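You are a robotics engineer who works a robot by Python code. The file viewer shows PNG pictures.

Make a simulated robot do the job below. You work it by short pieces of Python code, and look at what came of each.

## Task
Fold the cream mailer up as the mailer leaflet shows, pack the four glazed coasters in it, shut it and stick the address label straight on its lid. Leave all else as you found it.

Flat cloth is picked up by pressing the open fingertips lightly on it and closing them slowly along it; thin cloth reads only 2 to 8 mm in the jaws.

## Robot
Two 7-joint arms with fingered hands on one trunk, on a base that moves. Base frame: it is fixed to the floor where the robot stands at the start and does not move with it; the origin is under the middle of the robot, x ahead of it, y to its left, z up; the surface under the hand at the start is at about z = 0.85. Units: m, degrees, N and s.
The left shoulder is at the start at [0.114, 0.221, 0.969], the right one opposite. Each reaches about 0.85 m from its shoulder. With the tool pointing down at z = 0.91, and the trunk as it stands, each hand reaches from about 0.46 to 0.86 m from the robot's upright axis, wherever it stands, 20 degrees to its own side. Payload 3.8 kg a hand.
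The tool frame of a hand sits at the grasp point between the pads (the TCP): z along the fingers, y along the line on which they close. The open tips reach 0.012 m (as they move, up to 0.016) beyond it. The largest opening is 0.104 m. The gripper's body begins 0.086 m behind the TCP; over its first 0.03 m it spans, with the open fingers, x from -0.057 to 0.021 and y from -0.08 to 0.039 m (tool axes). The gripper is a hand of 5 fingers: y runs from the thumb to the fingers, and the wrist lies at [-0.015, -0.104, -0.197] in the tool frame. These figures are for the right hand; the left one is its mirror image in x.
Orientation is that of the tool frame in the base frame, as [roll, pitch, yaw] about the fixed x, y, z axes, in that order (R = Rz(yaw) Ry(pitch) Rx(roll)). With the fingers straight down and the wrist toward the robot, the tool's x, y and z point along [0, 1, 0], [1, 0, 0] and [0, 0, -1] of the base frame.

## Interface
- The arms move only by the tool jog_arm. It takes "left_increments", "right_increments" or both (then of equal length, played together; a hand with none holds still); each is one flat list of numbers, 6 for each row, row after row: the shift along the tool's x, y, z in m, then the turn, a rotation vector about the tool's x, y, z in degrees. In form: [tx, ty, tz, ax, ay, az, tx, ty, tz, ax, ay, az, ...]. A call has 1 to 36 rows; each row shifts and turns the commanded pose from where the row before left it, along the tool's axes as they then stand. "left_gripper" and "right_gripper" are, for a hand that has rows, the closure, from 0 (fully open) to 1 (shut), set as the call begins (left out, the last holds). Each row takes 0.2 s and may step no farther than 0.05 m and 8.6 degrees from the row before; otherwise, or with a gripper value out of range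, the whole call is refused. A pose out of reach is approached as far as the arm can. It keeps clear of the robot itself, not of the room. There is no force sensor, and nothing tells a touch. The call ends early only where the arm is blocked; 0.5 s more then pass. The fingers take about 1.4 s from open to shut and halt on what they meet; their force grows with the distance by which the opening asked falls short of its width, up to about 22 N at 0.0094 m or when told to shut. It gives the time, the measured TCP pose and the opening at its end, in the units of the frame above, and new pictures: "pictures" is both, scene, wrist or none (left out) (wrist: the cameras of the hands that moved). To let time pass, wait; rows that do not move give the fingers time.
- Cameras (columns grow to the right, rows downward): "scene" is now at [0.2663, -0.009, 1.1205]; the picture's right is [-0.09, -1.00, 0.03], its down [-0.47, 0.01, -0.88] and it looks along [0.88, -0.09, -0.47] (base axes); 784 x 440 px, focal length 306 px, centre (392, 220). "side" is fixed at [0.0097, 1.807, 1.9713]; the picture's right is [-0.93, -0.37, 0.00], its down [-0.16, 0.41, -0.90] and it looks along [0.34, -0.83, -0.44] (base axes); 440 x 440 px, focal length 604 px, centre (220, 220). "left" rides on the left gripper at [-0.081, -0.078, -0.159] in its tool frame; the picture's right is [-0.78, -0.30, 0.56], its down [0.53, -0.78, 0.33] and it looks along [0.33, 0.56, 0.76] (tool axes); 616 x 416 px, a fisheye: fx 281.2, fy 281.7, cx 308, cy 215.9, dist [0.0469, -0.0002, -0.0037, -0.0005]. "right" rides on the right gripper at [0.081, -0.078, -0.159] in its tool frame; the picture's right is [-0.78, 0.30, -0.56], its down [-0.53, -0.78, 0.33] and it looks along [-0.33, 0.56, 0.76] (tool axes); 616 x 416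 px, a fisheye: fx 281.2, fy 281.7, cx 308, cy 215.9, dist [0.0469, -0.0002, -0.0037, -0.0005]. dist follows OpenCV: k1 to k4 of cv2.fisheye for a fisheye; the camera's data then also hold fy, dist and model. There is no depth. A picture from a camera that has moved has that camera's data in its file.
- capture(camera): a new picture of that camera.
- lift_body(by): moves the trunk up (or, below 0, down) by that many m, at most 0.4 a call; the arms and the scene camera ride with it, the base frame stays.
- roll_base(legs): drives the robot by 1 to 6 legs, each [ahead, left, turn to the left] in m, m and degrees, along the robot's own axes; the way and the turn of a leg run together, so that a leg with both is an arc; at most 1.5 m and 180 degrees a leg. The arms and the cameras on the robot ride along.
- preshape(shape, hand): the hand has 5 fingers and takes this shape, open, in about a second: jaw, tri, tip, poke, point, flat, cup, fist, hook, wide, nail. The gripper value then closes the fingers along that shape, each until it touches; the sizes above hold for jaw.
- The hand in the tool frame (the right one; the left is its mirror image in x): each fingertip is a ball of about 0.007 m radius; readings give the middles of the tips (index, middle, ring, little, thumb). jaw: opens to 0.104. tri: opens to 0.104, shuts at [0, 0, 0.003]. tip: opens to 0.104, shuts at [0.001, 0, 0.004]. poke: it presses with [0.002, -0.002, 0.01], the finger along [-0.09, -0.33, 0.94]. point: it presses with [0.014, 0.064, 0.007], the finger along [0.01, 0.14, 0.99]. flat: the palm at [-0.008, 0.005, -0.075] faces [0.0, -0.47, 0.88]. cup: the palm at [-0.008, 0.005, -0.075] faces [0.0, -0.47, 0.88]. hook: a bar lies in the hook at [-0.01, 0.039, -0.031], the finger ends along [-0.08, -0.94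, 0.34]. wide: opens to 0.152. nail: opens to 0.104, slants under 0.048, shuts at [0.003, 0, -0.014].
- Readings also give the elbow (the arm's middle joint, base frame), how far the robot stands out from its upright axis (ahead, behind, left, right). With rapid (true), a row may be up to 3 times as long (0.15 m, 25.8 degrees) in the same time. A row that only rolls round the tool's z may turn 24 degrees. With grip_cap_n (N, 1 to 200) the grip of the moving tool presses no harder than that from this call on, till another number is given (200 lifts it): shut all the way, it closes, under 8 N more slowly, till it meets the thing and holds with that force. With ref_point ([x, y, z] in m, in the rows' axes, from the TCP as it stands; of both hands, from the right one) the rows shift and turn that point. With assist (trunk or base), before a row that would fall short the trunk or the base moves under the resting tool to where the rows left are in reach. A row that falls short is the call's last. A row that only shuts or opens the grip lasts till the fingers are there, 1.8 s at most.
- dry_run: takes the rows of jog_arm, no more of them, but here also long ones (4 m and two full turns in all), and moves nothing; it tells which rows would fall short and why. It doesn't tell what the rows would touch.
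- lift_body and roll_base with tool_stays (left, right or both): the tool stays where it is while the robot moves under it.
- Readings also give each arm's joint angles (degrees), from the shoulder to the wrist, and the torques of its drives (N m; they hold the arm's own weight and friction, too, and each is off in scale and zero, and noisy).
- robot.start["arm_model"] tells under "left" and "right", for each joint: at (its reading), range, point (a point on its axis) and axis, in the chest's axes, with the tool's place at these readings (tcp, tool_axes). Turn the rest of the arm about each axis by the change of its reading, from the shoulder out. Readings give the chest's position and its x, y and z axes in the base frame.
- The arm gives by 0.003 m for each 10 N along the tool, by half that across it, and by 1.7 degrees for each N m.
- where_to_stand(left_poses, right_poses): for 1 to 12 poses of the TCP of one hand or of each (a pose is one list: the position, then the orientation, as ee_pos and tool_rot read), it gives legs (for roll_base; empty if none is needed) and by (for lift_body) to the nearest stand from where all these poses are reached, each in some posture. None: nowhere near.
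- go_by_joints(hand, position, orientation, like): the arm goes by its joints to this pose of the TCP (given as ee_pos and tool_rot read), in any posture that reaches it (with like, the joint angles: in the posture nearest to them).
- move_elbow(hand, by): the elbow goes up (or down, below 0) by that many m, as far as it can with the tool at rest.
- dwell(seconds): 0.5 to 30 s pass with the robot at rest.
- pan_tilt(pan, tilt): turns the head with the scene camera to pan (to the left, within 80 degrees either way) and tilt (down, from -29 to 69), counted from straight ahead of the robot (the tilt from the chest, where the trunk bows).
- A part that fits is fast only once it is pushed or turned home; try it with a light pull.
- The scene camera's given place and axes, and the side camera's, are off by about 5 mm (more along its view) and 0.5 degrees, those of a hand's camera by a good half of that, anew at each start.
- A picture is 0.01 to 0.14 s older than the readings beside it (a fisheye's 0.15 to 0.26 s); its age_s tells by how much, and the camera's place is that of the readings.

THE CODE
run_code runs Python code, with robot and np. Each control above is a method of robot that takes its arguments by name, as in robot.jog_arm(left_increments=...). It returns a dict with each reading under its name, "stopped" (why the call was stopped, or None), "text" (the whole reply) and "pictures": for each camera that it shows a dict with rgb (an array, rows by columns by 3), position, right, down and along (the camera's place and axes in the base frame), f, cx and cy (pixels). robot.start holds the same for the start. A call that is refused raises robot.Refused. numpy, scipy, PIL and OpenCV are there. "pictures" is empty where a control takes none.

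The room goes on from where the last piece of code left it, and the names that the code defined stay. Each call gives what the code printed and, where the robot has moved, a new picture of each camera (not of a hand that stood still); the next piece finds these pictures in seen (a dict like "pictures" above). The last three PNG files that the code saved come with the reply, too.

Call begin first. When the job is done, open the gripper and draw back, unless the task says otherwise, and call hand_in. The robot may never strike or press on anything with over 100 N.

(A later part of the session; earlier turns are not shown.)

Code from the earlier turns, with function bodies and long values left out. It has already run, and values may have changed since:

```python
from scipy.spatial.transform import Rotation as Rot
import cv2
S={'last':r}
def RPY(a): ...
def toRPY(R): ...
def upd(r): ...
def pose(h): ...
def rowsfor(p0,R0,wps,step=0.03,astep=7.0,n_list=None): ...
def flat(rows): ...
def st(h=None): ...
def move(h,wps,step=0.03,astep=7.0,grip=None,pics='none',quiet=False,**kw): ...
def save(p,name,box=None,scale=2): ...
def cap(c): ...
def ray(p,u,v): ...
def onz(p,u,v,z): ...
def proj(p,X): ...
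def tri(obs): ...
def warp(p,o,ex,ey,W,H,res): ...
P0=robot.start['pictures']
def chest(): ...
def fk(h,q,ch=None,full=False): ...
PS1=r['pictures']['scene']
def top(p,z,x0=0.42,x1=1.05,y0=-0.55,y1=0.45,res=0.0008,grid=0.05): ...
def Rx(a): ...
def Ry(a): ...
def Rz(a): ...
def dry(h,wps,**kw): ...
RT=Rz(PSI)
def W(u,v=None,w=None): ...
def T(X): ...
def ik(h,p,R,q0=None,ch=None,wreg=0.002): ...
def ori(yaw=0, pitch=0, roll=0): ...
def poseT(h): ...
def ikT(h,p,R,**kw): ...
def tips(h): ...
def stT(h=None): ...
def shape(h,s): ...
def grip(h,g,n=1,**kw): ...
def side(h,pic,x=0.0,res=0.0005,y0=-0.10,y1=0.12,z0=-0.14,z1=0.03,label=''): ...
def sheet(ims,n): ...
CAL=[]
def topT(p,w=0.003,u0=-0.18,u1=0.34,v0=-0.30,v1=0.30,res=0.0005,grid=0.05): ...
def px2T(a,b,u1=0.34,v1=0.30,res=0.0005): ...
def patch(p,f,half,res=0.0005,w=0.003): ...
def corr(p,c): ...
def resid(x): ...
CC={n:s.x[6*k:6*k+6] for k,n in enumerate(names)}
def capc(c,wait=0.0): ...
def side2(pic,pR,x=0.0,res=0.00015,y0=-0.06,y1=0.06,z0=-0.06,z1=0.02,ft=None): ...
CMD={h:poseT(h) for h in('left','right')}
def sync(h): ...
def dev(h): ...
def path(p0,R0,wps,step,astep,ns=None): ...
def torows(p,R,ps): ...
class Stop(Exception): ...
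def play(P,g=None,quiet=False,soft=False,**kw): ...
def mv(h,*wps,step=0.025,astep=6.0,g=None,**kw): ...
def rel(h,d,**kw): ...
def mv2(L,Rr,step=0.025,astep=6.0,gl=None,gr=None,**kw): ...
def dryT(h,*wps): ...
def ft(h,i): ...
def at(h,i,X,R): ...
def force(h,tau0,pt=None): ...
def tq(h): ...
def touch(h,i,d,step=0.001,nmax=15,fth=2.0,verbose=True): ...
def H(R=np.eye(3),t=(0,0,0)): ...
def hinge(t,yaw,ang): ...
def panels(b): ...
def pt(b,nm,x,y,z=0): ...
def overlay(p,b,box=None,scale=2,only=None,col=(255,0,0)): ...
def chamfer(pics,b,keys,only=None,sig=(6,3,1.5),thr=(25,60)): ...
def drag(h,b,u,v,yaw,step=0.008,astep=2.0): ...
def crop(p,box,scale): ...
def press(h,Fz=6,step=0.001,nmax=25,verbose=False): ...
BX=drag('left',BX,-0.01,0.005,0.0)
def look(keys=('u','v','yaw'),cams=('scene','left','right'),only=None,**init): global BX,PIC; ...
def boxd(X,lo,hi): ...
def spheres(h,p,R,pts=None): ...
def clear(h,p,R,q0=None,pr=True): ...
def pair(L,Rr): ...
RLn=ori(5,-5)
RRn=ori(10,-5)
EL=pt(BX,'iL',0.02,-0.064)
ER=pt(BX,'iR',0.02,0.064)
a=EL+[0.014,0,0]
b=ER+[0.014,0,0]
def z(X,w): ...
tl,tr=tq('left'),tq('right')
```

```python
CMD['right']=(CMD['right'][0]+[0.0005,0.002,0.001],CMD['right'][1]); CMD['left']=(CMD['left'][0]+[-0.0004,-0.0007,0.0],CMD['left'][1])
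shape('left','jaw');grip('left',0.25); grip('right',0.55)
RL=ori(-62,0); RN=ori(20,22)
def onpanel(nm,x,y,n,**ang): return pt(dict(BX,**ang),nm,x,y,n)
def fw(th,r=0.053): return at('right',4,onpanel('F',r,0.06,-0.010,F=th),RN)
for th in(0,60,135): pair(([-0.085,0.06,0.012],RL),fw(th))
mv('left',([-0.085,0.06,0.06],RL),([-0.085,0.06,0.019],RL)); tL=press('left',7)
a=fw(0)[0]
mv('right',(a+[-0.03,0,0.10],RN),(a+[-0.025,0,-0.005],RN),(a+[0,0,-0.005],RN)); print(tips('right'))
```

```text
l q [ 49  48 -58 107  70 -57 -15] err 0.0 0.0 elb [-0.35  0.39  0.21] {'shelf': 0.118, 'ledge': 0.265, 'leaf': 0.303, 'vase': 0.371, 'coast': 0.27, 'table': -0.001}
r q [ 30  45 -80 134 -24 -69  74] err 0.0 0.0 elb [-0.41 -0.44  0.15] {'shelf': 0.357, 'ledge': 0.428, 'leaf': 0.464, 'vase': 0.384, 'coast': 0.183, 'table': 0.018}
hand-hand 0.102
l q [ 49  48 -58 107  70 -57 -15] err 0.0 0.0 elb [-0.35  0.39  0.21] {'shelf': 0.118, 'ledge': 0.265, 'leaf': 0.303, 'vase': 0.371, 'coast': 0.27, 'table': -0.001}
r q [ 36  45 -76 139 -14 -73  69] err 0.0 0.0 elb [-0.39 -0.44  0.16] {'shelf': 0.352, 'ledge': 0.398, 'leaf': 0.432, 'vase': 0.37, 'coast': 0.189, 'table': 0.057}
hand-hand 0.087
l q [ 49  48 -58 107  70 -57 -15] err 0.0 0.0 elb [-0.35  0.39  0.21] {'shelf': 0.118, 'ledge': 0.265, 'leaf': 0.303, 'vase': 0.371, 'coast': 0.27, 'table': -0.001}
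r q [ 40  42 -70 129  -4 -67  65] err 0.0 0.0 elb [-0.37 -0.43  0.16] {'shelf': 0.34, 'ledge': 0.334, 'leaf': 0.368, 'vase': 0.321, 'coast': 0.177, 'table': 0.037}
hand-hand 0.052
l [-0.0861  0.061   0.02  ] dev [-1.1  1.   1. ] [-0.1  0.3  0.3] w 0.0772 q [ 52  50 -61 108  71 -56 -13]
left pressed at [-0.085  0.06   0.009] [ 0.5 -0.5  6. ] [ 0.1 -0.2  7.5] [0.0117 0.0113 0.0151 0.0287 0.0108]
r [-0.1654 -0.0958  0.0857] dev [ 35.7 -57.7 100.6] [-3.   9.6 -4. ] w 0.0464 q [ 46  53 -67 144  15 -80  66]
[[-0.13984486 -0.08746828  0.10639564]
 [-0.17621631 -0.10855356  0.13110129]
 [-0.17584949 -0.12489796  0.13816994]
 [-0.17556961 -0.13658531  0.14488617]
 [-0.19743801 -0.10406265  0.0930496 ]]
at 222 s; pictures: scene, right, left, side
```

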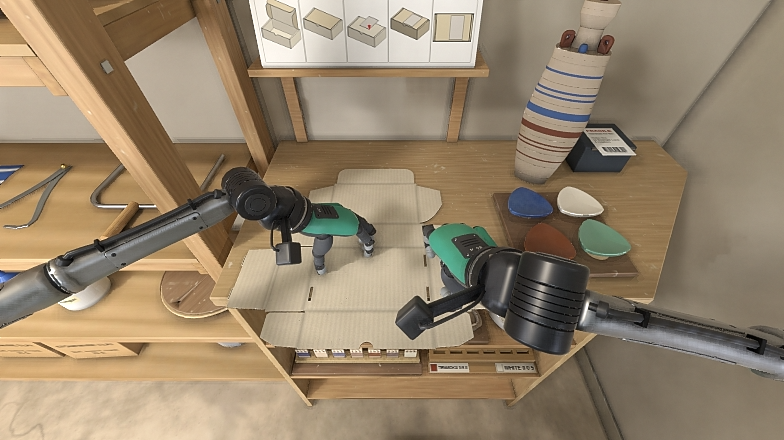

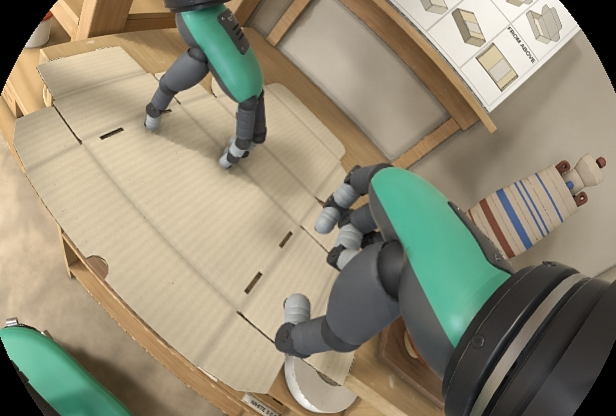

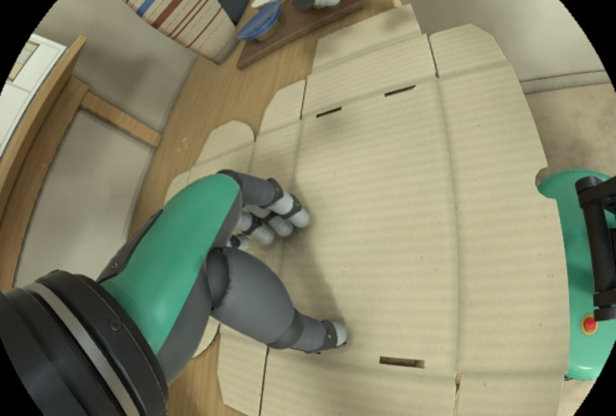

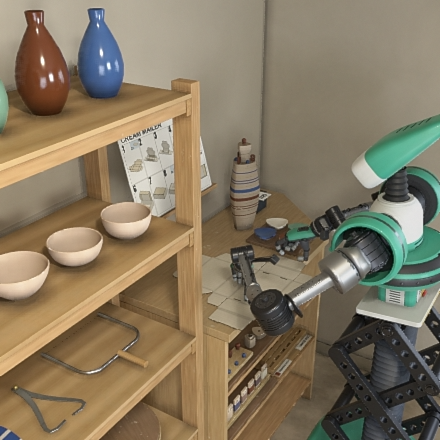

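```python
print(S['last']['text'][:600])
sync('right')
_play=play
def play(P,g=None,quiet=False,soft=False,**kw):
    n=max(len(v) for v in P.values())
    P={h:v+[v[-1]]*(n-len(v)) for h,v in P.items()}
    for i in range(0,n,36):
        a={}
        for h,v in P.items():
            a[h+'_increments']=torows(*CMD[h],v[i:i+36])
            if g and h in g and g[h] is not None: a[h+'_gripper']=float(g[h])
        r=upd(robot.jog_arm(**a,**kw))
        for h,v in P.items(): CMD[h]=v[i:i+36][-1]
        extra=[l for l in r['text'].split('\n') if not l.startswith(('t:','left_','right_','trunk travel','robot x','stands out','chest ','head pan'))]
        if extra: print('NOTE',extra)
        far=any(np.linalg.norm(dev(h)[0])>15 for h in P)
        if r['stopped'] or far or any('short' in l for l in extra):
            print('STOPPED',r['stopped'],{h:dev(h) for h in P})
            for h in P: sync(h)
            if not soft: raise Stop(r['stopped'])
            return r
    if not quiet:
        for h in P: print(h[0],np.round(poseT(h)[0],4),'dev',*dev(h),'w',S[h+'_width'],'q',np.round(S[h+'_joint angles']).astype(int))
    return r
def syncavg(h,n=6):
    sync(h); ps=[];Rs=[]
    for k in range(n):
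        rel(h,[0,0,0.002*(1 if k%2==0 else -1)],quiet=True); p,R=poseT(h); ps.append(p-CMD[h][0]); Rs.append(Rot.from_matrix(R@CMD[h][1].T).as_rotvec())
    CMD[h]=(CMD[h][0]+np.mean(ps,0),Rot.from_rotvec(np.mean(Rs,0)).as_matrix()@CMD[h][1]); print('sync',h,np.round(np.mean(ps,0)*1000,1),np.round(np.std(ps,0)*1000,1))
rel('left',[0,0,0.05])
r=upd(robot.roll_base(legs=[[-0.08,0,0]])); print(S['robot x, y, heading'],T([*S['robot x, y, heading'][:2],0.85]))
syncavg('left');syncavg('right'); stT()
look()
```

```text
t: 221.7
left_ee_pos: [0.5673, 0.1663, 0.8654]
left_tool_rot: [179.7, 0.1, 18.3]
left_width: 0.0815
left_shape: jaw
left_fingertips: [[-0.0062, 0.0419, 0.0049], [0.0108, 0.0458, 0.0041], [0.0274, 0.0469, 0.0004], [0.0427, 0.045, -0.0135], [0.0003, -0.0467, 0.0039]]
left_joint angles: [52.5, 49.3, -62.5, 107.1, 71.2, -54.7, -13.6]
left_joint torques: [8.12, 2.5, 3.66, 1.45, -0.04, -0.14, -0.15]
left_elbow: [0.3695, 0.5431, 1.069]
right_ee_pos: [0.4602, 0.028, 0.9357]
right_tool_rot: [168.1, -0.1, 95.8]
right_width: 0.0464
right_shape: nail
right_fingertips: [[0.001, 0.0306, -0.0147], [-0.0092, 
NOTE ["left joints allow a turn about the tool's z of: [170.0, -100.0]"]
l [-0.0832  0.0584  0.0576] dev [ 1.8 -1.6 -1.4] [-0.1  0.2  0.3] w 0.076 q [ 56  50 -60 110  74 -60 -12]
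[0.0205, 0.1737, -10.0] [-0.62399992 -0.03027941  0.        ]
NOTE ["left joints allow a turn about the tool's z of: [170.0, -100.0]"]
NOTE ["left joints allow a turn about the tool's z of: [170.0, -100.0]"]
NOTE ["left joints allow a turn about the tool's z of: [170.0, -100.0]"]
NOTE ["left joints allow a turn about the tool's z of: [170.0, -100.0]"]
NOTE ["left joints allow a turn about the tool's z of: [170.0, -100.0]"]
NOTE ["left joints allow a turn about the tool's z of: [170.0, -100.0]"]
sync left [-1.1  0.3 -0.1] [0.6 0.5 0.8]
NOTE ["right joints allow a turn about the tool's z of: [40.0, -250.0]"]
NOTE ["right joints allow a turn about the tool's z of: [40.0, -250.0]"]
NOTE ["right joints allow a turn about the tool's z of: [40.0, -250.0]"]
NOTE ["right joints allow a turn about the tool's z of: [40.0, -250.0]"]
NOTE ["right joints allow a turn about the tool's z of: [40.0, -250.0]"]
NOTE ["right joints allow a turn about the tool's z of: [40.0, -250.0]"]
sync right [-2.3 -0.3  0.7] [0.7 0.2 1.3]
left T [-0.1635  0.0598  0.0583] rpy [180.    0.2  28.3] w 0.0776 jaw q [55.8, 50.0, -59.8, 109.8, 74.0, -60.0, -11.6] elb [-0.425  0.4    0.23 ]
right T [-0.2453 -0.0963  0.0873] rpy [ 1.681e+02 -1.000e-01  1.060e+02] w 0.0464 nail q [46.3, 53.2, -66.5, 143.8, 15.1, -79.7, 65.6] elb [-0.451 -0.468  0.209]
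{'u': -0.1121, 'v': 0.011, 'yaw': 0.2665} inl 0.37
at 233 s; pictures: scene, right, left, side
```

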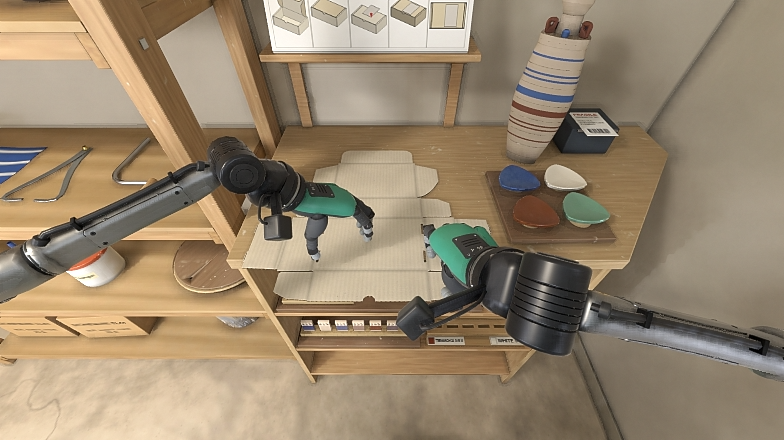

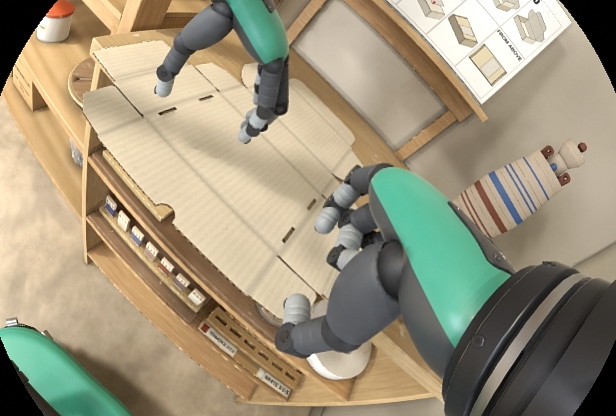

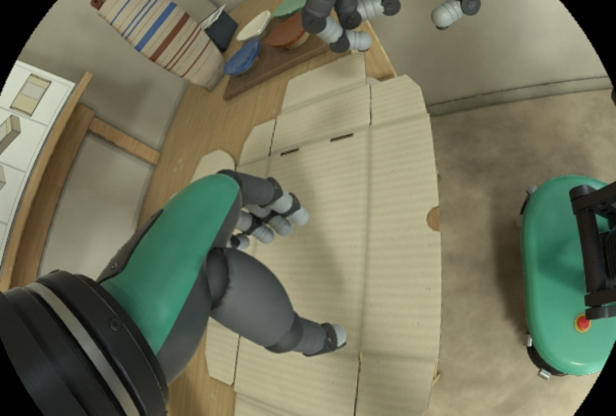

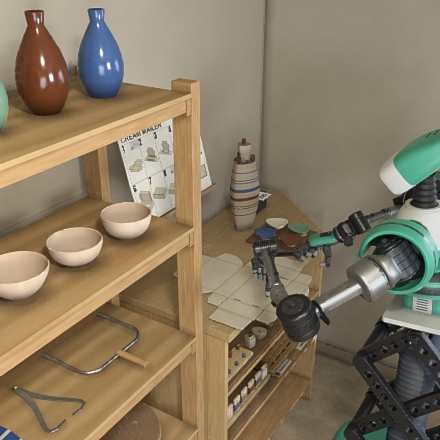

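```python
import inspect
def play(P,g=None,quiet=False,soft=False,**kw):
    n=max(len(v) for v in P.values())
    P={h:v+[v[-1]]*(n-len(v)) for h,v in P.items()}
    for i in range(0,n,36):
        a={}
        for h,v in P.items():
            a[h+'_increments']=torows(*CMD[h],v[i:i+36])
            if g and h in g and g[h] is not None: a[h+'_gripper']=float(g[h])
        r=upd(robot.jog_arm(**a,**kw))
        for h,v in P.items(): CMD[h]=v[i:i+36][-1]
        extra=[l for l in r['text'].split('\n') if not l.startswith(('t:','left_','right_','trunk travel','robot x','stands out','chest ','head pan')) and 'joints allow' not in l]
        if extra: print('NOTE',extra)
        far=any(np.linalg.norm(dev(h)[0])>15 for h in P)
        if r['stopped'] or far or any('short' in l for l in extra):
            print('STOPPED',r['stopped'],{h:dev(h) for h in P})
            for h in P: sync(h)
            if not soft: raise Stop(r['stopped'])
            return r
    if not quiet:
        for h in P: print(h[0],np.round(poseT(h)[0],4),'dev',*dev(h),'w',S[h+'_width'],'q',np.round(S[h+'_joint angles']).astype(int))
    return r
upd(robot.pan_tilt(pan=0,tilt=42))
mv('left',([-0.085,0.06,0.05],RL),([-0.085,0.06,0.019],RL)); tL=press('left',7)
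a=fw(0)[0]
mv('right',(a+[-0.025,0,0.07],RN),(a+[-0.025,0,-0.003],RN),(a+[0,0,-0.003],RN)); print(tips('right'))
look(keys=None); overlay(PIC['left'],BX).save('a.png')
```

```text
l [-0.0853  0.0602  0.0185] dev [-0.3  0.2 -0.5] [-0.1  0.2 -0.2] w 0.0776 q [ 58  38 -60  87  77 -59 -26]
left pressed at [-0.085  0.06   0.008] [1.2 0.2 6.1] [ 2.2 -0.9  7.8] [0.0108 0.0107 0.0145 0.0285 0.0105]
r [-0.2001 -0.0382 -0.0116] dev [-0.3  0.6  1.3] [ 0.2 -0.   0.1] w 0.0464 q [ 39  42 -77 123 -12 -61  72]
[[-0.17897324 -0.02953793  0.01353577]
 [-0.21724471 -0.05446838  0.03061229]
 [-0.21682549 -0.07116281  0.03680584]
 [-0.21678382 -0.08320306  0.04287303]
 [-0.23214404 -0.0490139  -0.01021317]]
at 242 s; pictures: scene, right, left, side, a.png
```

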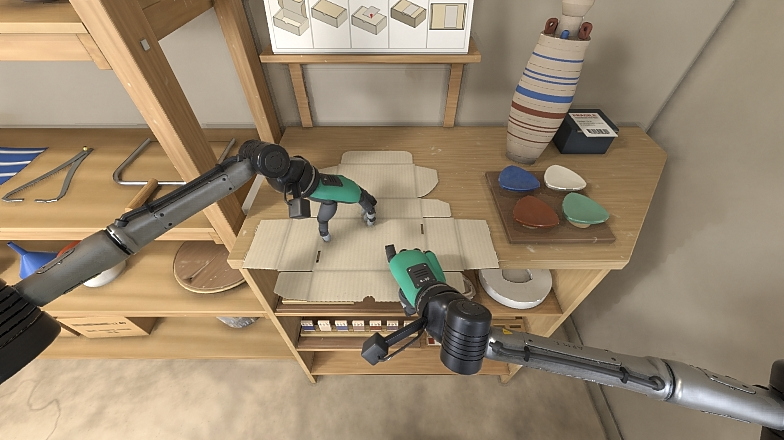

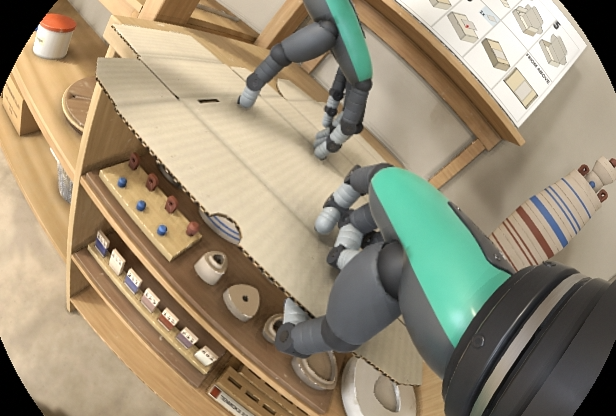

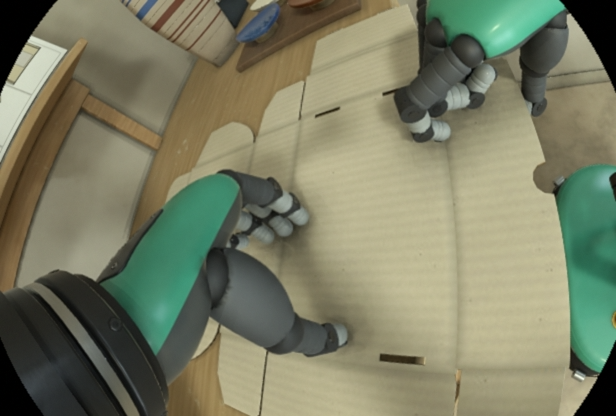

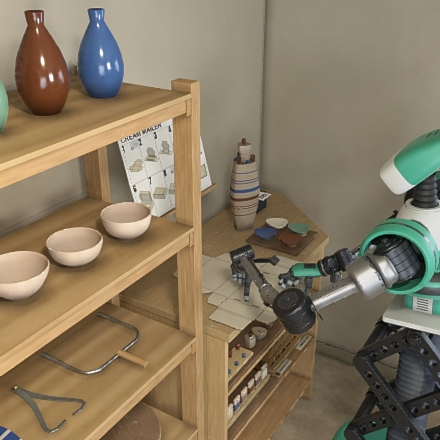

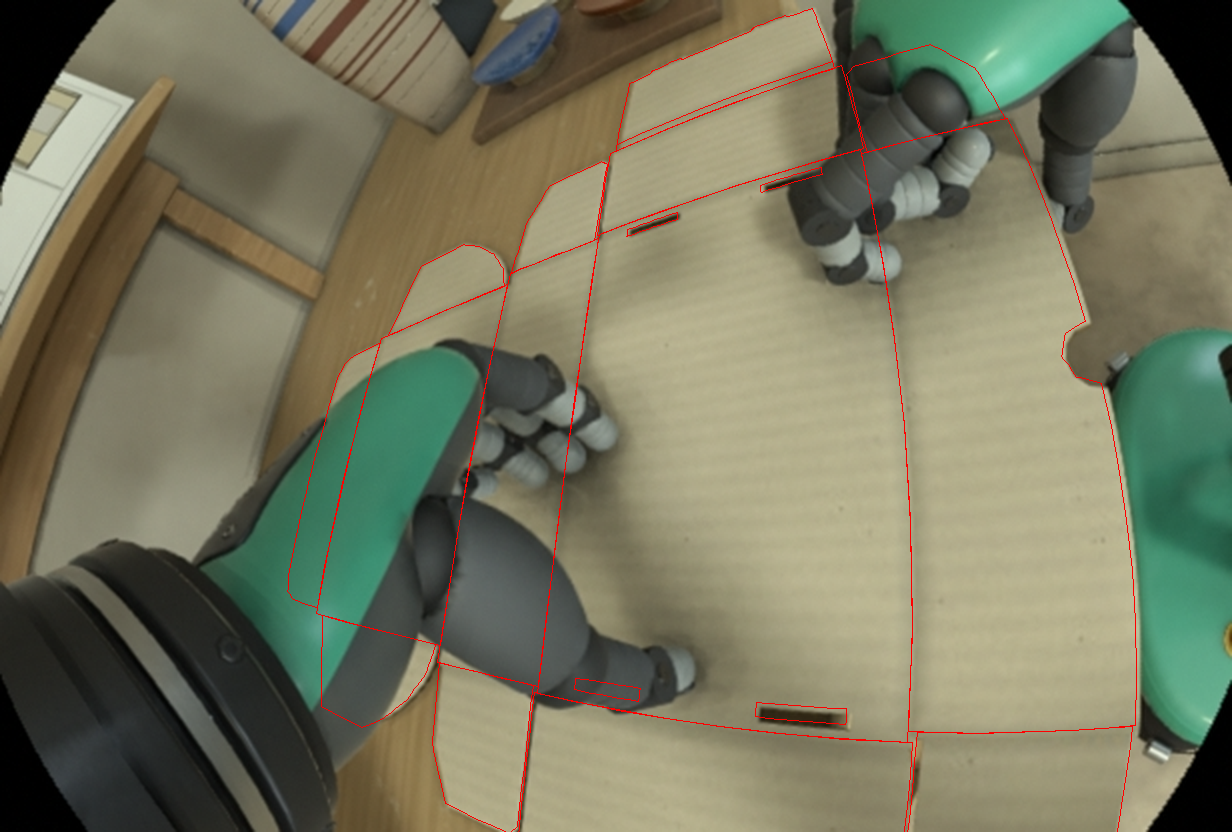

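```python
def arc(f,a,b,d=7.5): 
    n=max(1,int(np.ceil(abs(b-a)/d))); return [f(a+(b-a)*k/n) for k in range(1,n+1)]
def scan(key,lo,hi,only,pics=None,d=2.0):
    from scipy.ndimage import map_coordinates
    pics=pics or list(PIC.values()); sc=[];vals=np.arange(lo,hi+.01,d);DT=[]
    for p in pics:
        g=cv2.GaussianBlur(cv2.resize(cv2.cvtColor(p['rgb'],cv2.COLOR_RGB2GRAY),None,fx=2,fy=2,interpolation=cv2.INTER_CUBIC),(0,0),1.5)
        DT.append(cv2.distanceTransform(255-cv2.Canny(g,25,60),cv2.DIST_L2,5)/2)
    for v in vals:
        Qs=[]
        for nm,(M,poly) in panels(dict(BX,**{key:v})).items():
            if nm not in only: continue
            A=np.array(poly); A=np.concatenate([np.linspace(A[i],A[i+1],max(2,int(np.linalg.norm(A[i+1]-A[i])/0.003)),endpoint=False) for i in range(len(A)-1)])
            Qs.append(A@M[:3,:2].T+M[:3,3])
        Q=W(np.concatenate(Qs)); s=0
        for p,D in zip(pics,DT):
            uv=proj(p,Q)*2+0.5; s+=np.exp(-(map_coordinates(D,[uv[:,1],uv[:,0]],order=1,mode='constant',cval=20)/1.5)**2).mean()
        sc.append(s/len(pics))
    i=int(np.argmax(sc)); BX[key]=float(vals[i]); print('scan',key,vals[i],round(sc[i],2),'med',round(float(np.median(sc)),2)); return vals[i]
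t0=tq('right')
mv('right',*arc(fw,0,45)); print(force('right',t0,tips('right')[4]),ft('right',4))
look(keys=None); scan('F',0,150,['F','eFL','eFR']); i1=overlay(PIC['left'],BX,scale=1.4)
mv('right',*arc(fw,45,0))
look(keys=None); scan('F',0,150,['F','eFL','eFR']); i2=overlay(PIC['left'],BX,scale=1.4)
sheet([i1,i2],2).save('a.png')
```

```text
r [-0.1933 -0.0403  0.0305] dev [-2.  -1.5  0. ] [ 0.4 -0.2  0.2] w 0.0465 q [ 42  43 -74 127  -6 -64  68]
[-3.9 -1.3 -4.8] [ 0.0009 -0.0308 -0.014 ]
scan F 32.0 0.43 med 0.25
r [-0.1991 -0.039  -0.0113] dev [ 0.6 -0.1 -1.4] [ 0.4 -0.1  0.1] w 0.0456 q [ 39  42 -77 123 -12 -61  72]
scan F 6.0 0.53 med 0.21
at 247 s; pictures: scene, side, a.png
```

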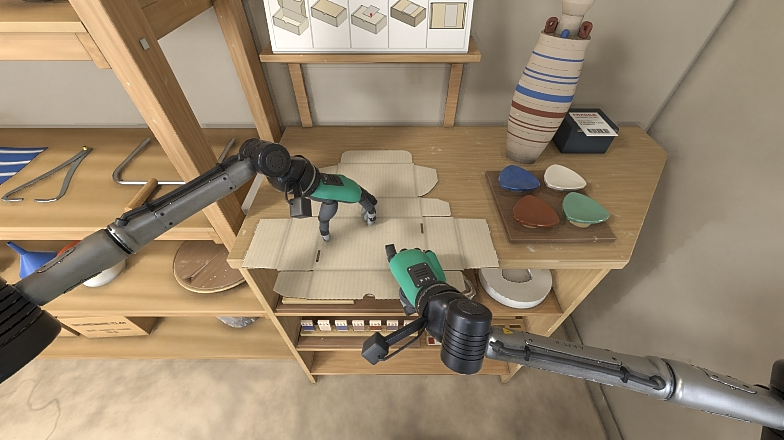

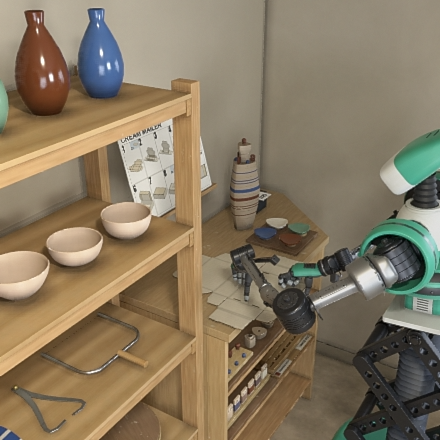

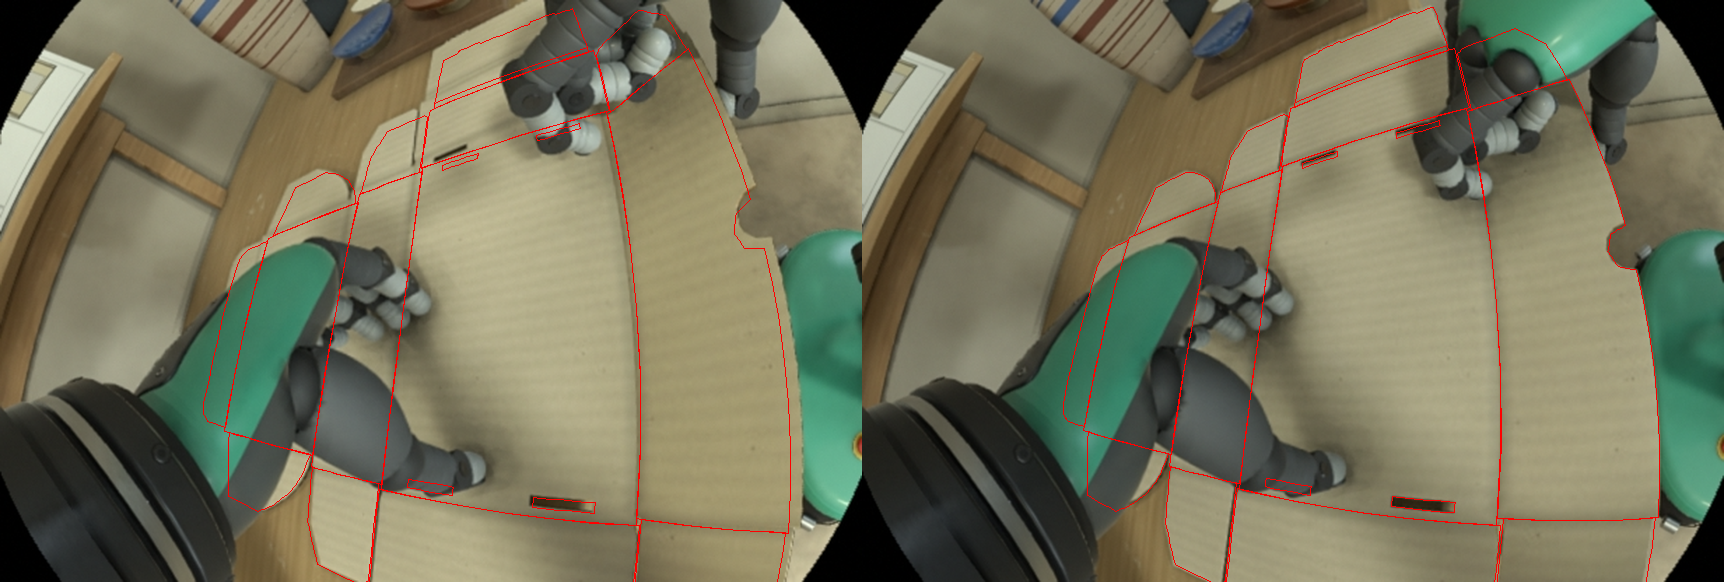

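```python
rel('left',[0,0,0.025])
RN=ori(8,22)
def fw(th,r=0.054): return at('right',4,onpanel('F',r,0.07,-0.009,F=th),RN)
RL=ori(-85,0); PLp=[-0.125,0.045,0.019]
for th in(0,90,135): pair((PLp,RL),fw(th))
mv('right',fw(-3))
mv('left',(z(PLp,0.033),RL),(PLp,RL)); tL=press('left',9)
t0=tq('right')
for a,b in[(-3,30),(30,60),(60,90)]:
    mv('right',*arc(fw,a,b)); print(b,force('right',t0,tips('right')[4]),ft('right',4),'L',force('left',tL),dev('left')[0])
look(keys=None); scan('F',0,150,['F','eFL','eFR']); i1=overlay(PIC['left'],BX,scale=1.4); i3=overlay(PIC['right'],BX,scale=1.4)
mv('right',*arc(fw,90,30))
look(keys=None); scan('F',0,150,['F','eFL','eFR']); i2=overlay(PIC['left'],BX,scale=1.4); i4=overlay(PIC['right'],BX,scale=1.4)
sheet([i1,i2,i3,i4],2).save('a.png')
```

```text
l [-0.0859  0.0606  0.034 ] dev [-0.9  0.6  1. ] [-0.3 -0.1 -0. ] w 0.0781 q [ 59  39 -59  88  77 -60 -25]
l q [ 58  36 -59  86  87 -68 -49] err 0.0 0.0 elb [-0.39  0.34  0.21] {'shelf': 0.127, 'ledge': 0.294, 'leaf': 0.319, 'vase': 0.367, 'coast': 0.251, 'table': 0.006}
r q [ 37  39 -76 123 -17 -74  77] err 0.0 0.0 elb [-0.46 -0.41  0.14] {'shelf': 0.377, 'ledge': 0.429, 'leaf': 0.469, 'vase': 0.381, 'coast': 0.174, 'table': 0.015}
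hand-hand 0.052
l q [ 58  36 -59  86  87 -68 -49] err 0.0 0.0 elb [-0.39  0.34  0.21] {'shelf': 0.127, 'ledge': 0.294, 'leaf': 0.319, 'vase': 0.367, 'coast': 0.251, 'table': 0.006}
r q [ 45  37 -70 123  -4 -76  71] err 0.0 0.0 elb [-0.42 -0.41  0.17] {'shelf': 0.365, 'ledge': 0.365, 'leaf': 0.402, 'vase': 0.345, 'coast': 0.175, 'table': 0.054}
hand-hand 0.055
l q [ 58  36 -59  86  87 -68 -49] err 0.0 0.0 elb [-0.39  0.34  0.21] {'shelf': 0.127, 'ledge': 0.294, 'leaf': 0.319, 'vase': 0.367, 'coast': 0.251, 'table': 0.006}
r q [ 48  35 -70 115  -2 -71  70] err 0.0 0.0 elb [-0.41 -0.4   0.17] {'shelf': 0.342, 'ledge': 0.33, 'leaf': 0.368, 'vase': 0.314, 'coast': 0.163, 'table': 0.037}
hand-hand 0.048
r [-0.1994 -0.0561 -0.012 ] dev [-0.4 -0.2  0.8] [ 0.  -0.   0.1] w 0.0459 q [ 36  39 -75 123 -18 -73  77]
l [-0.1242  0.0443  0.0199] dev [ 0.8 -0.7  0.9] [ 0.  -0.2  0.1] w 0.0781 q [ 58  37 -60  87  88 -67 -49]
left pressed at [-0.125  0.045  0.007] [ 1.5 -0.3  7.7] [-1.5  0.9 12.3] [0.0114 0.0114 0.0151 0.0295 0.0116]
r [-0.196  -0.0549  0.0177] dev [-0.3  1.  -0.2] [-0.1 -0.2  0. ] w 0.0474 q [ 38  39 -74 126 -14 -76  75]
30 [-1.4 -1.4 -4.4] [ 0.0009 -0.0324 -0.0143] L [-1.2  0.6 11.3] [ 1.3 -0.6  8.3]
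r [-0.1796 -0.0542  0.0421] dev [-1.3  1.3 -0.5] [-0.2 -0.3  0.2] w 0.0461 q [ 41  38 -71 126  -9 -77  72]
60 [-3.5 -1.9 -4.7] [ 0.0008 -0.0321 -0.0133] L [ 0.7  0.3 12.4] [ 0.6 -0.1  6.9]
r [-0.1544 -0.0549  0.0565] dev [-1.2  0.4  1.3] [ 0.1 -0.2  0.3] w 0.0461 q [ 44  37 -69 124  -4 -76  70]
90 [-6.1 -1.  -1.7] [ 0.     -0.0308 -0.015 ] L [ 3.  -1.1 10. ] [1.6 0.1 7.4]
scan F 56.0 0.44 med 0.3
r [-0.1965 -0.0557  0.0191] dev [-0.4 -0.9  0.8] [-0.1 -0.  -0. ] w 0.0468 q [ 38  39 -73 126 -14 -77  74]
scan F 48.0 0.41 med 0.22
at 264 s; pictures: scene, right, left, side, a.png
```

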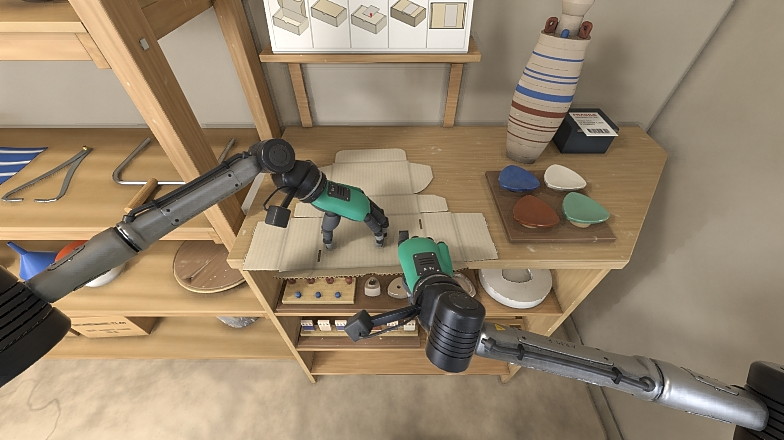

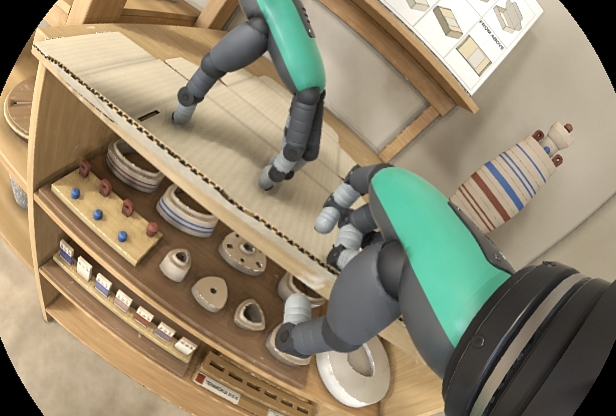

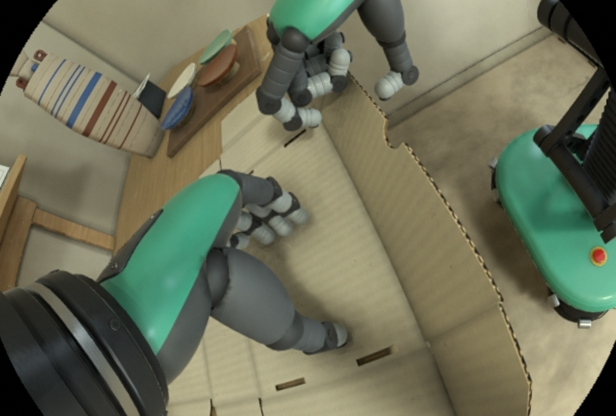

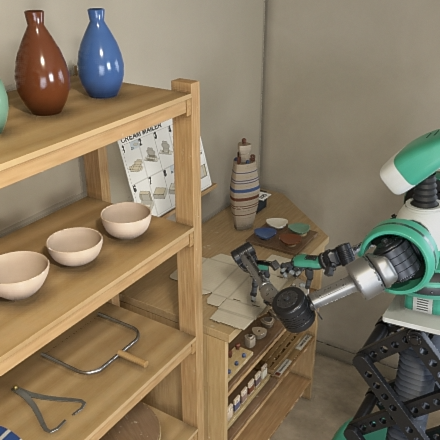

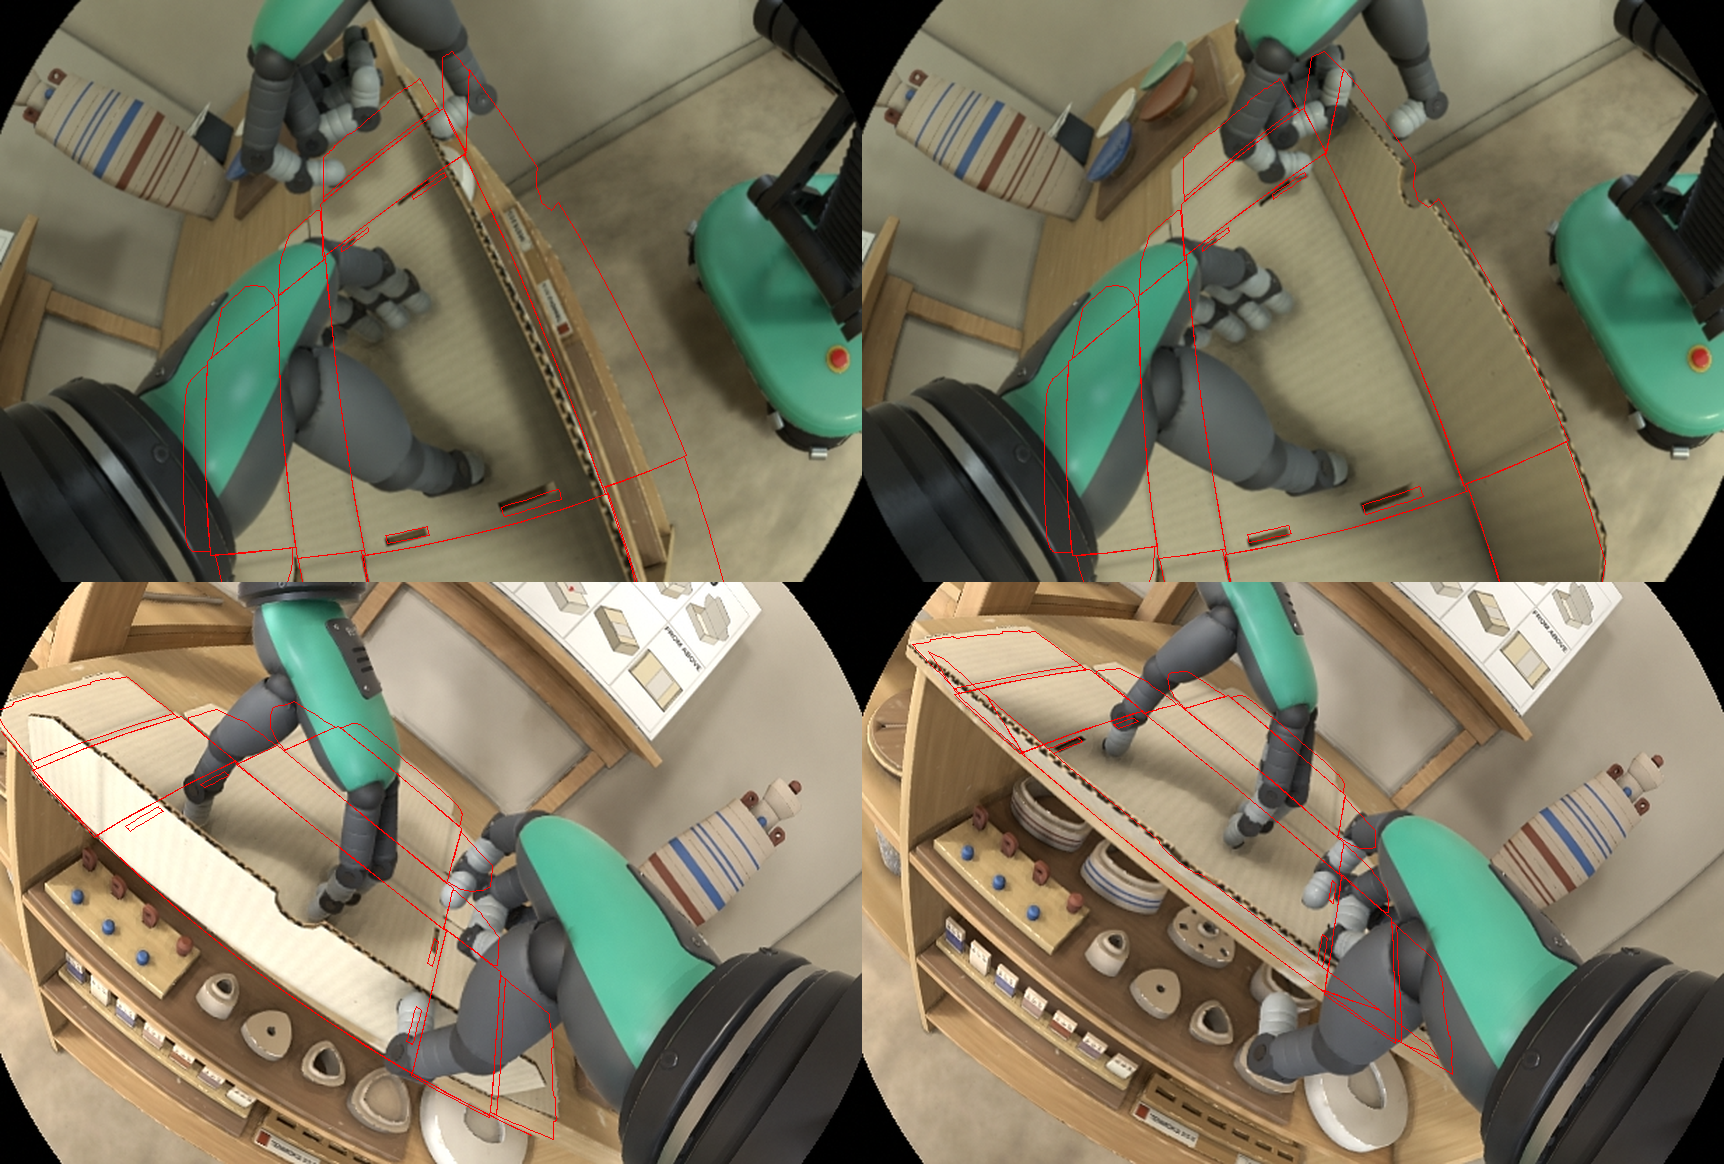

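```python
look(keys=('u','v','yaw','F'),u=-0.108,v=0.012,yaw=2.0,F=49)
for k in range(4):
    rel('left',[0,0,-0.001],quiet=True); print(CMD['left'][0][2],dev('left')[0],force('left',tL),tq('left'),ft('left',0),ft('left',1),ft('left',4))
def fw(th,r=0.056): return at('right',4,onpanel('F',r,0.058,-0.008,F=th),RN)
mv('right',fw(35))
t0=tq('right')
for a,b in[(35,70),(70,95),(95,118)]:
    mv('right',*arc(fw,a,b)); print(b,force('right',t0,tips('right')[4]),ft('right',4),'L',force('left',tL),dev('left')[0])
look(keys=('u','v','yaw','F'),F=112); i1=overlay(PIC['left'],BX,scale=1.4); i3=overlay(PIC['right'],BX,scale=1.4)
mv('right',*arc(fw,118,60))
look(keys=('u','v','yaw','F'),F=80); i2=overlay(PIC['left'],BX,scale=1.4); i4=overlay(PIC['right'],BX,scale=1.4)
sheet([i1,i2,i3,i4],2).save('a.png')
```

```text
{'u': -0.1048, 'v': 0.0115, 'yaw': 3.1874, 'F': 43.4097} inl 0.34
0.00599999999999999 [ 1.5 -1.4  8.2] [ 1.7 -2.2 12.1] [ 8.03  3.07  1.56  0.91 -0.75 -0.89 -0.07] [-0.0064  0.0471  0.0037] [0.0103 0.0458 0.0042] [ 0.0005 -0.0478  0.0027]
0.00499999999999999 [ 1.3 -1.4  9. ] [ 1.3 -2.  13.2] [ 7.58  3.28  1.36  0.53 -0.82 -0.85 -0.11] [-0.0064  0.0471  0.0037] [0.0103 0.0458 0.0042] [ 0.0005 -0.0478  0.0027]
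0.00399999999999999 [ 1.  -1.2 10.1] [ 2.9 -1.7 15.2] [ 6.08  3.34  0.15  0.58 -0.69 -1.24 -0.11] [-0.0064  0.0471  0.0037] [0.0103 0.0458 0.0042] [-0.0001 -0.0473  0.0032]
0.0029999999999999897 [ 1.  -1.4 10.9] [ 2.8 -0.4 18.2] [ 4.05  3.78 -0.57  0.29 -0.66 -1.25 -0.2 ] [-0.0064  0.0471  0.0037] [0.0103 0.0458 0.0042] [-0.0001 -0.0473  0.0032]
r [-0.1856 -0.0489  0.0259] dev [-0.6 -0.7  1.2] [-0.3  0.1  0.1] w 0.0465 q [ 40  37 -73 125 -12 -77  73]
r [-0.1607 -0.0468  0.0508] dev [0.6 0.1 1.8] [-0.2 -0.1 -0.1] w 0.0479 q [ 43  36 -70 123  -6 -77  70]
70 [-3.6 -1.4 -1.5] [ 0.0009 -0.032  -0.0133] L [ 2.4  0.3 17.6] [ 1.3 -1.5 11.2]
r [-0.1374 -0.0457  0.058 ] dev [-0.3  0.7  0.4] [-0.2 -0.1 -0.1] w 0.0461 q [ 45  34 -68 120  -3 -76  68]
95 [-6.2  0.1 -1.4] [ 0.0006 -0.0309 -0.0132] L [ 3.   0.5 18.5] [-0.1 -1.9  9.9]
r [-0.1164 -0.0452  0.0558] dev [-0.5 -0.2  1.8] [-0.1 -0.1  0. ] w 0.0461 q [ 47  33 -68 116  -2 -73  68]
118 [-5.4 -0.4 -0.4] [ 0.0009 -0.0312 -0.015 ] L [ 3.7  0.5 17.3] [ 0.1 -1.9  9.4]
{'u': -0.1063, 'v': 0.0115, 'yaw': 3.5776, 'F': 120.3137} inl 0.33
r [-0.1702 -0.047   0.044 ] dev [0.7 0.5 0.4] [-0.2 -0.1 -0.1] w 0.045 q [ 42  36 -71 124  -8 -78  71]
{'u': -0.1065, 'v': 0.0106, 'yaw': 3.5926, 'F': 80.573} inl 0.36
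at 275 s; pictures: scene, right, left, side, a.png
```

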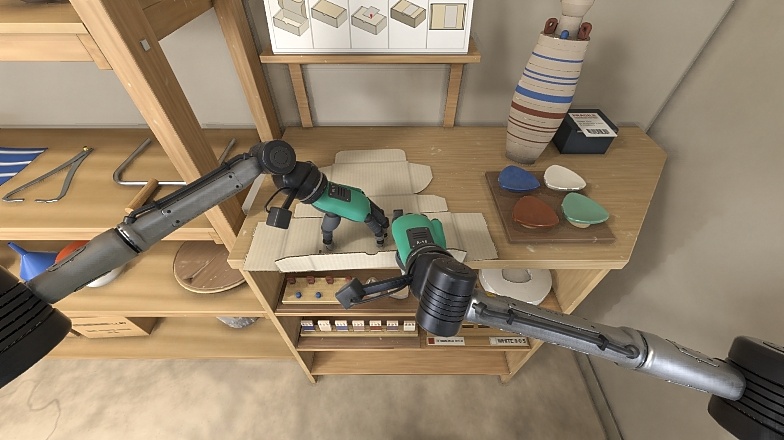

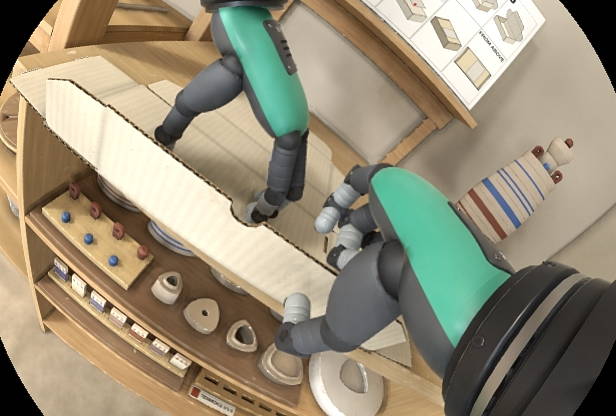

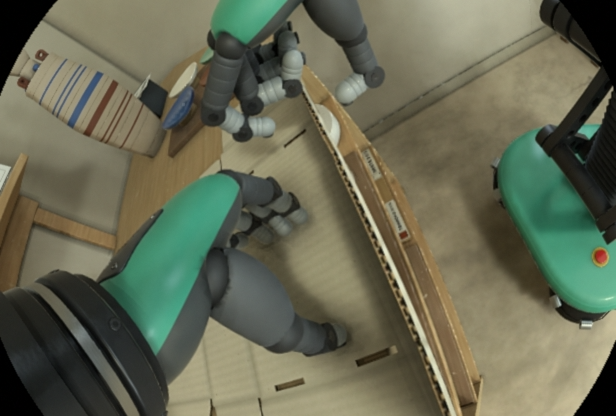

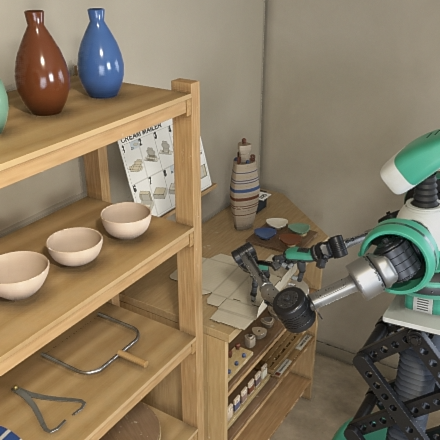

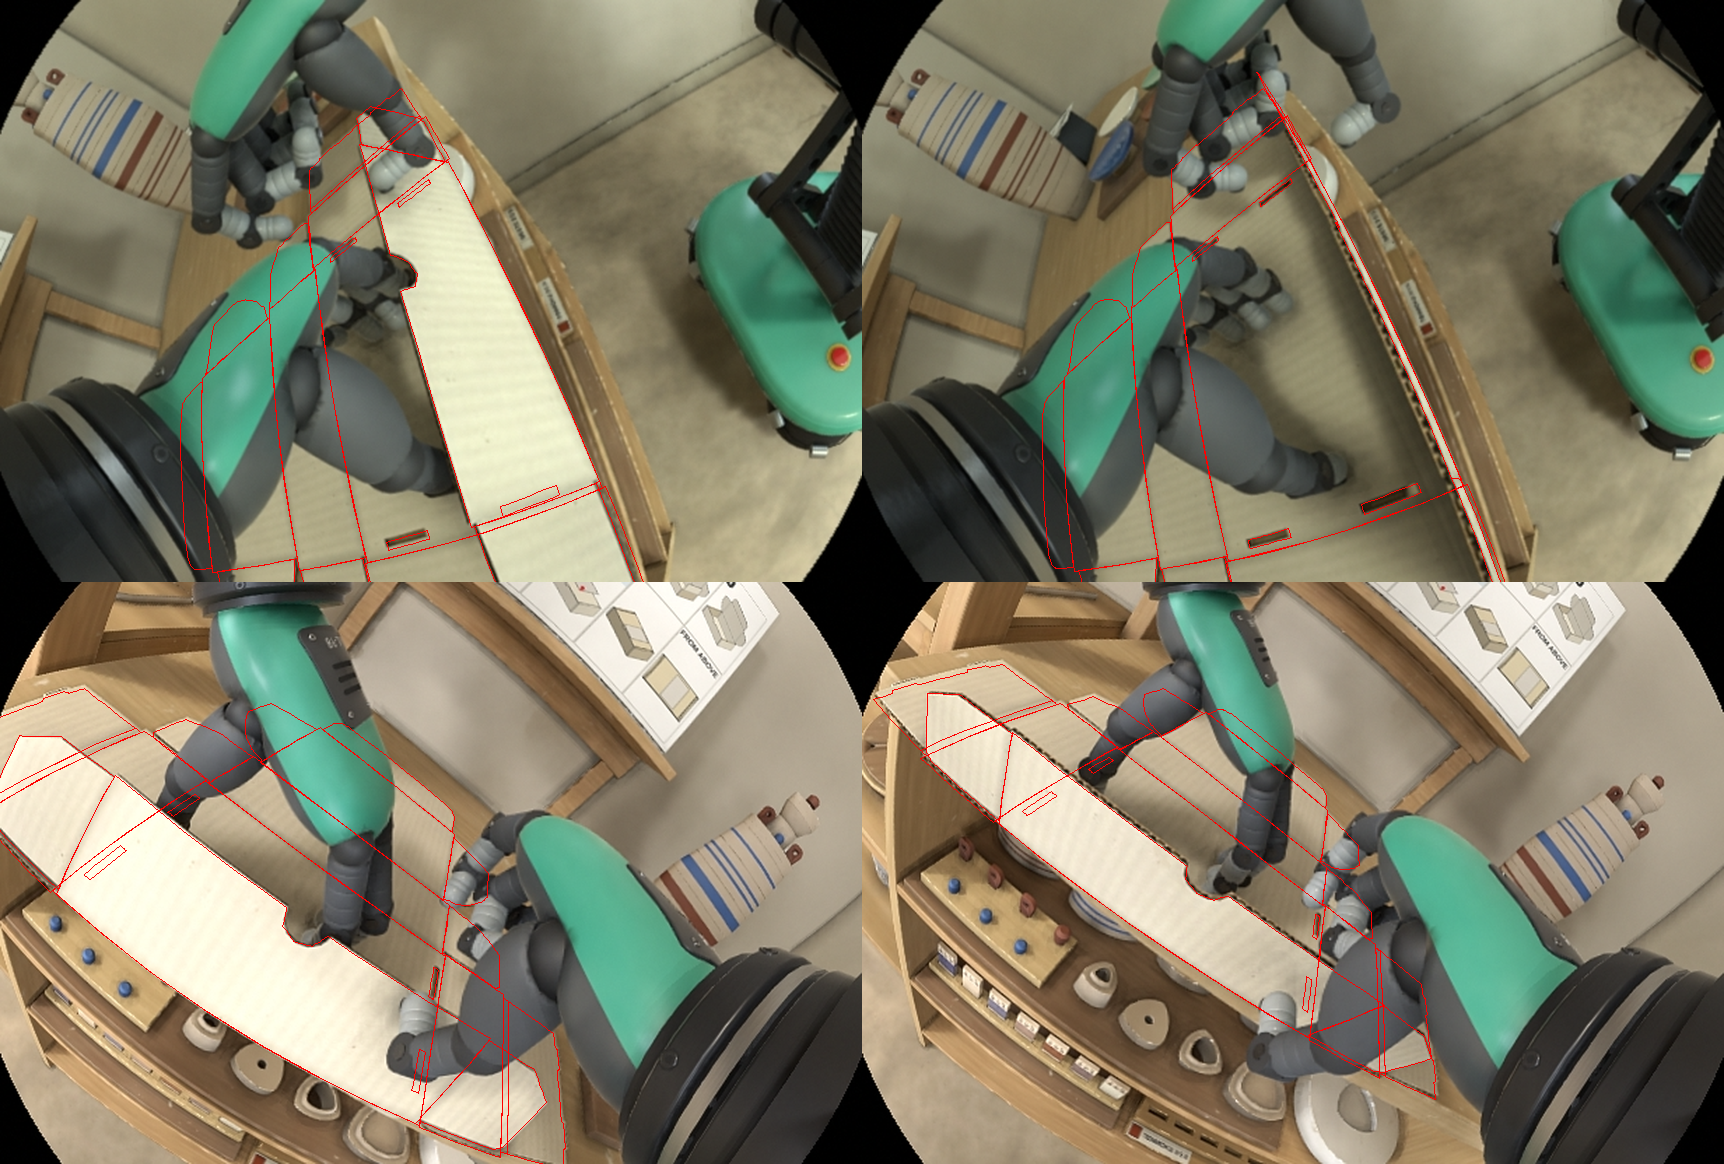

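```python
mv('left',([-0.125,0.045,0.022],None),([-0.110,0.045,0.022],None),([-0.110,0.045,0.016],None),step=0.005)
mv('left',([-0.110,0.045,0.003],None),step=0.003); print(force('left',tL))
mv('right',*arc(fw,60,128)); print(force('right',t0,tips('right')[4]))
look(keys=('u','v','yaw','F'),F=128); i1=overlay(PIC['left'],BX,scale=1.4); i3=overlay(PIC['right'],BX,scale=1.4)
mv('right',*arc(fw,128,65))
look(keys=('u','v','yaw','F'),F=89); i2=overlay(PIC['left'],BX,scale=1.4); i4=overlay(PIC['right'],BX,scale=1.4)
sheet([i1,i2,i3,i4],2).save('a.png')
```

```text
l [-0.111   0.0443  0.0167] dev [-1.  -0.7  0.7] [-0.3 -0.1  0.1] w 0.0795 q [ 59  35 -60  82  88 -68 -51]
l [-0.1096  0.0436  0.0136] dev [ 0.4 -1.4 10.6] [-0.4 -0.6  0.2] w 0.0745 q [ 58  34 -60  82  88 -67 -52]
[ 0.6  1.  15.8]
r [-0.1097 -0.0472  0.0491] dev [-1.3 -0.7  0.2] [-0.1 -0.   0.2] w 0.0472 q [ 47  33 -68 114  -2 -71  68]
[-7.  -1.8 -0.8]
{'u': -0.1055, 'v': 0.0108, 'yaw': 4.3119, 'F': 130.7169} inl 0.33
r [-0.1641 -0.0514  0.0503] dev [ 0.3 -0.7  2.3] [ 0.  -0.2 -0. ] w 0.047 q [ 43  37 -70 124  -6 -77  71]
{'u': -0.1044, 'v': 0.0099, 'yaw': 4.4171, 'F': 89.6308} inl 0.34
at 284 s; pictures: scene, right, left, side, a.png
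```

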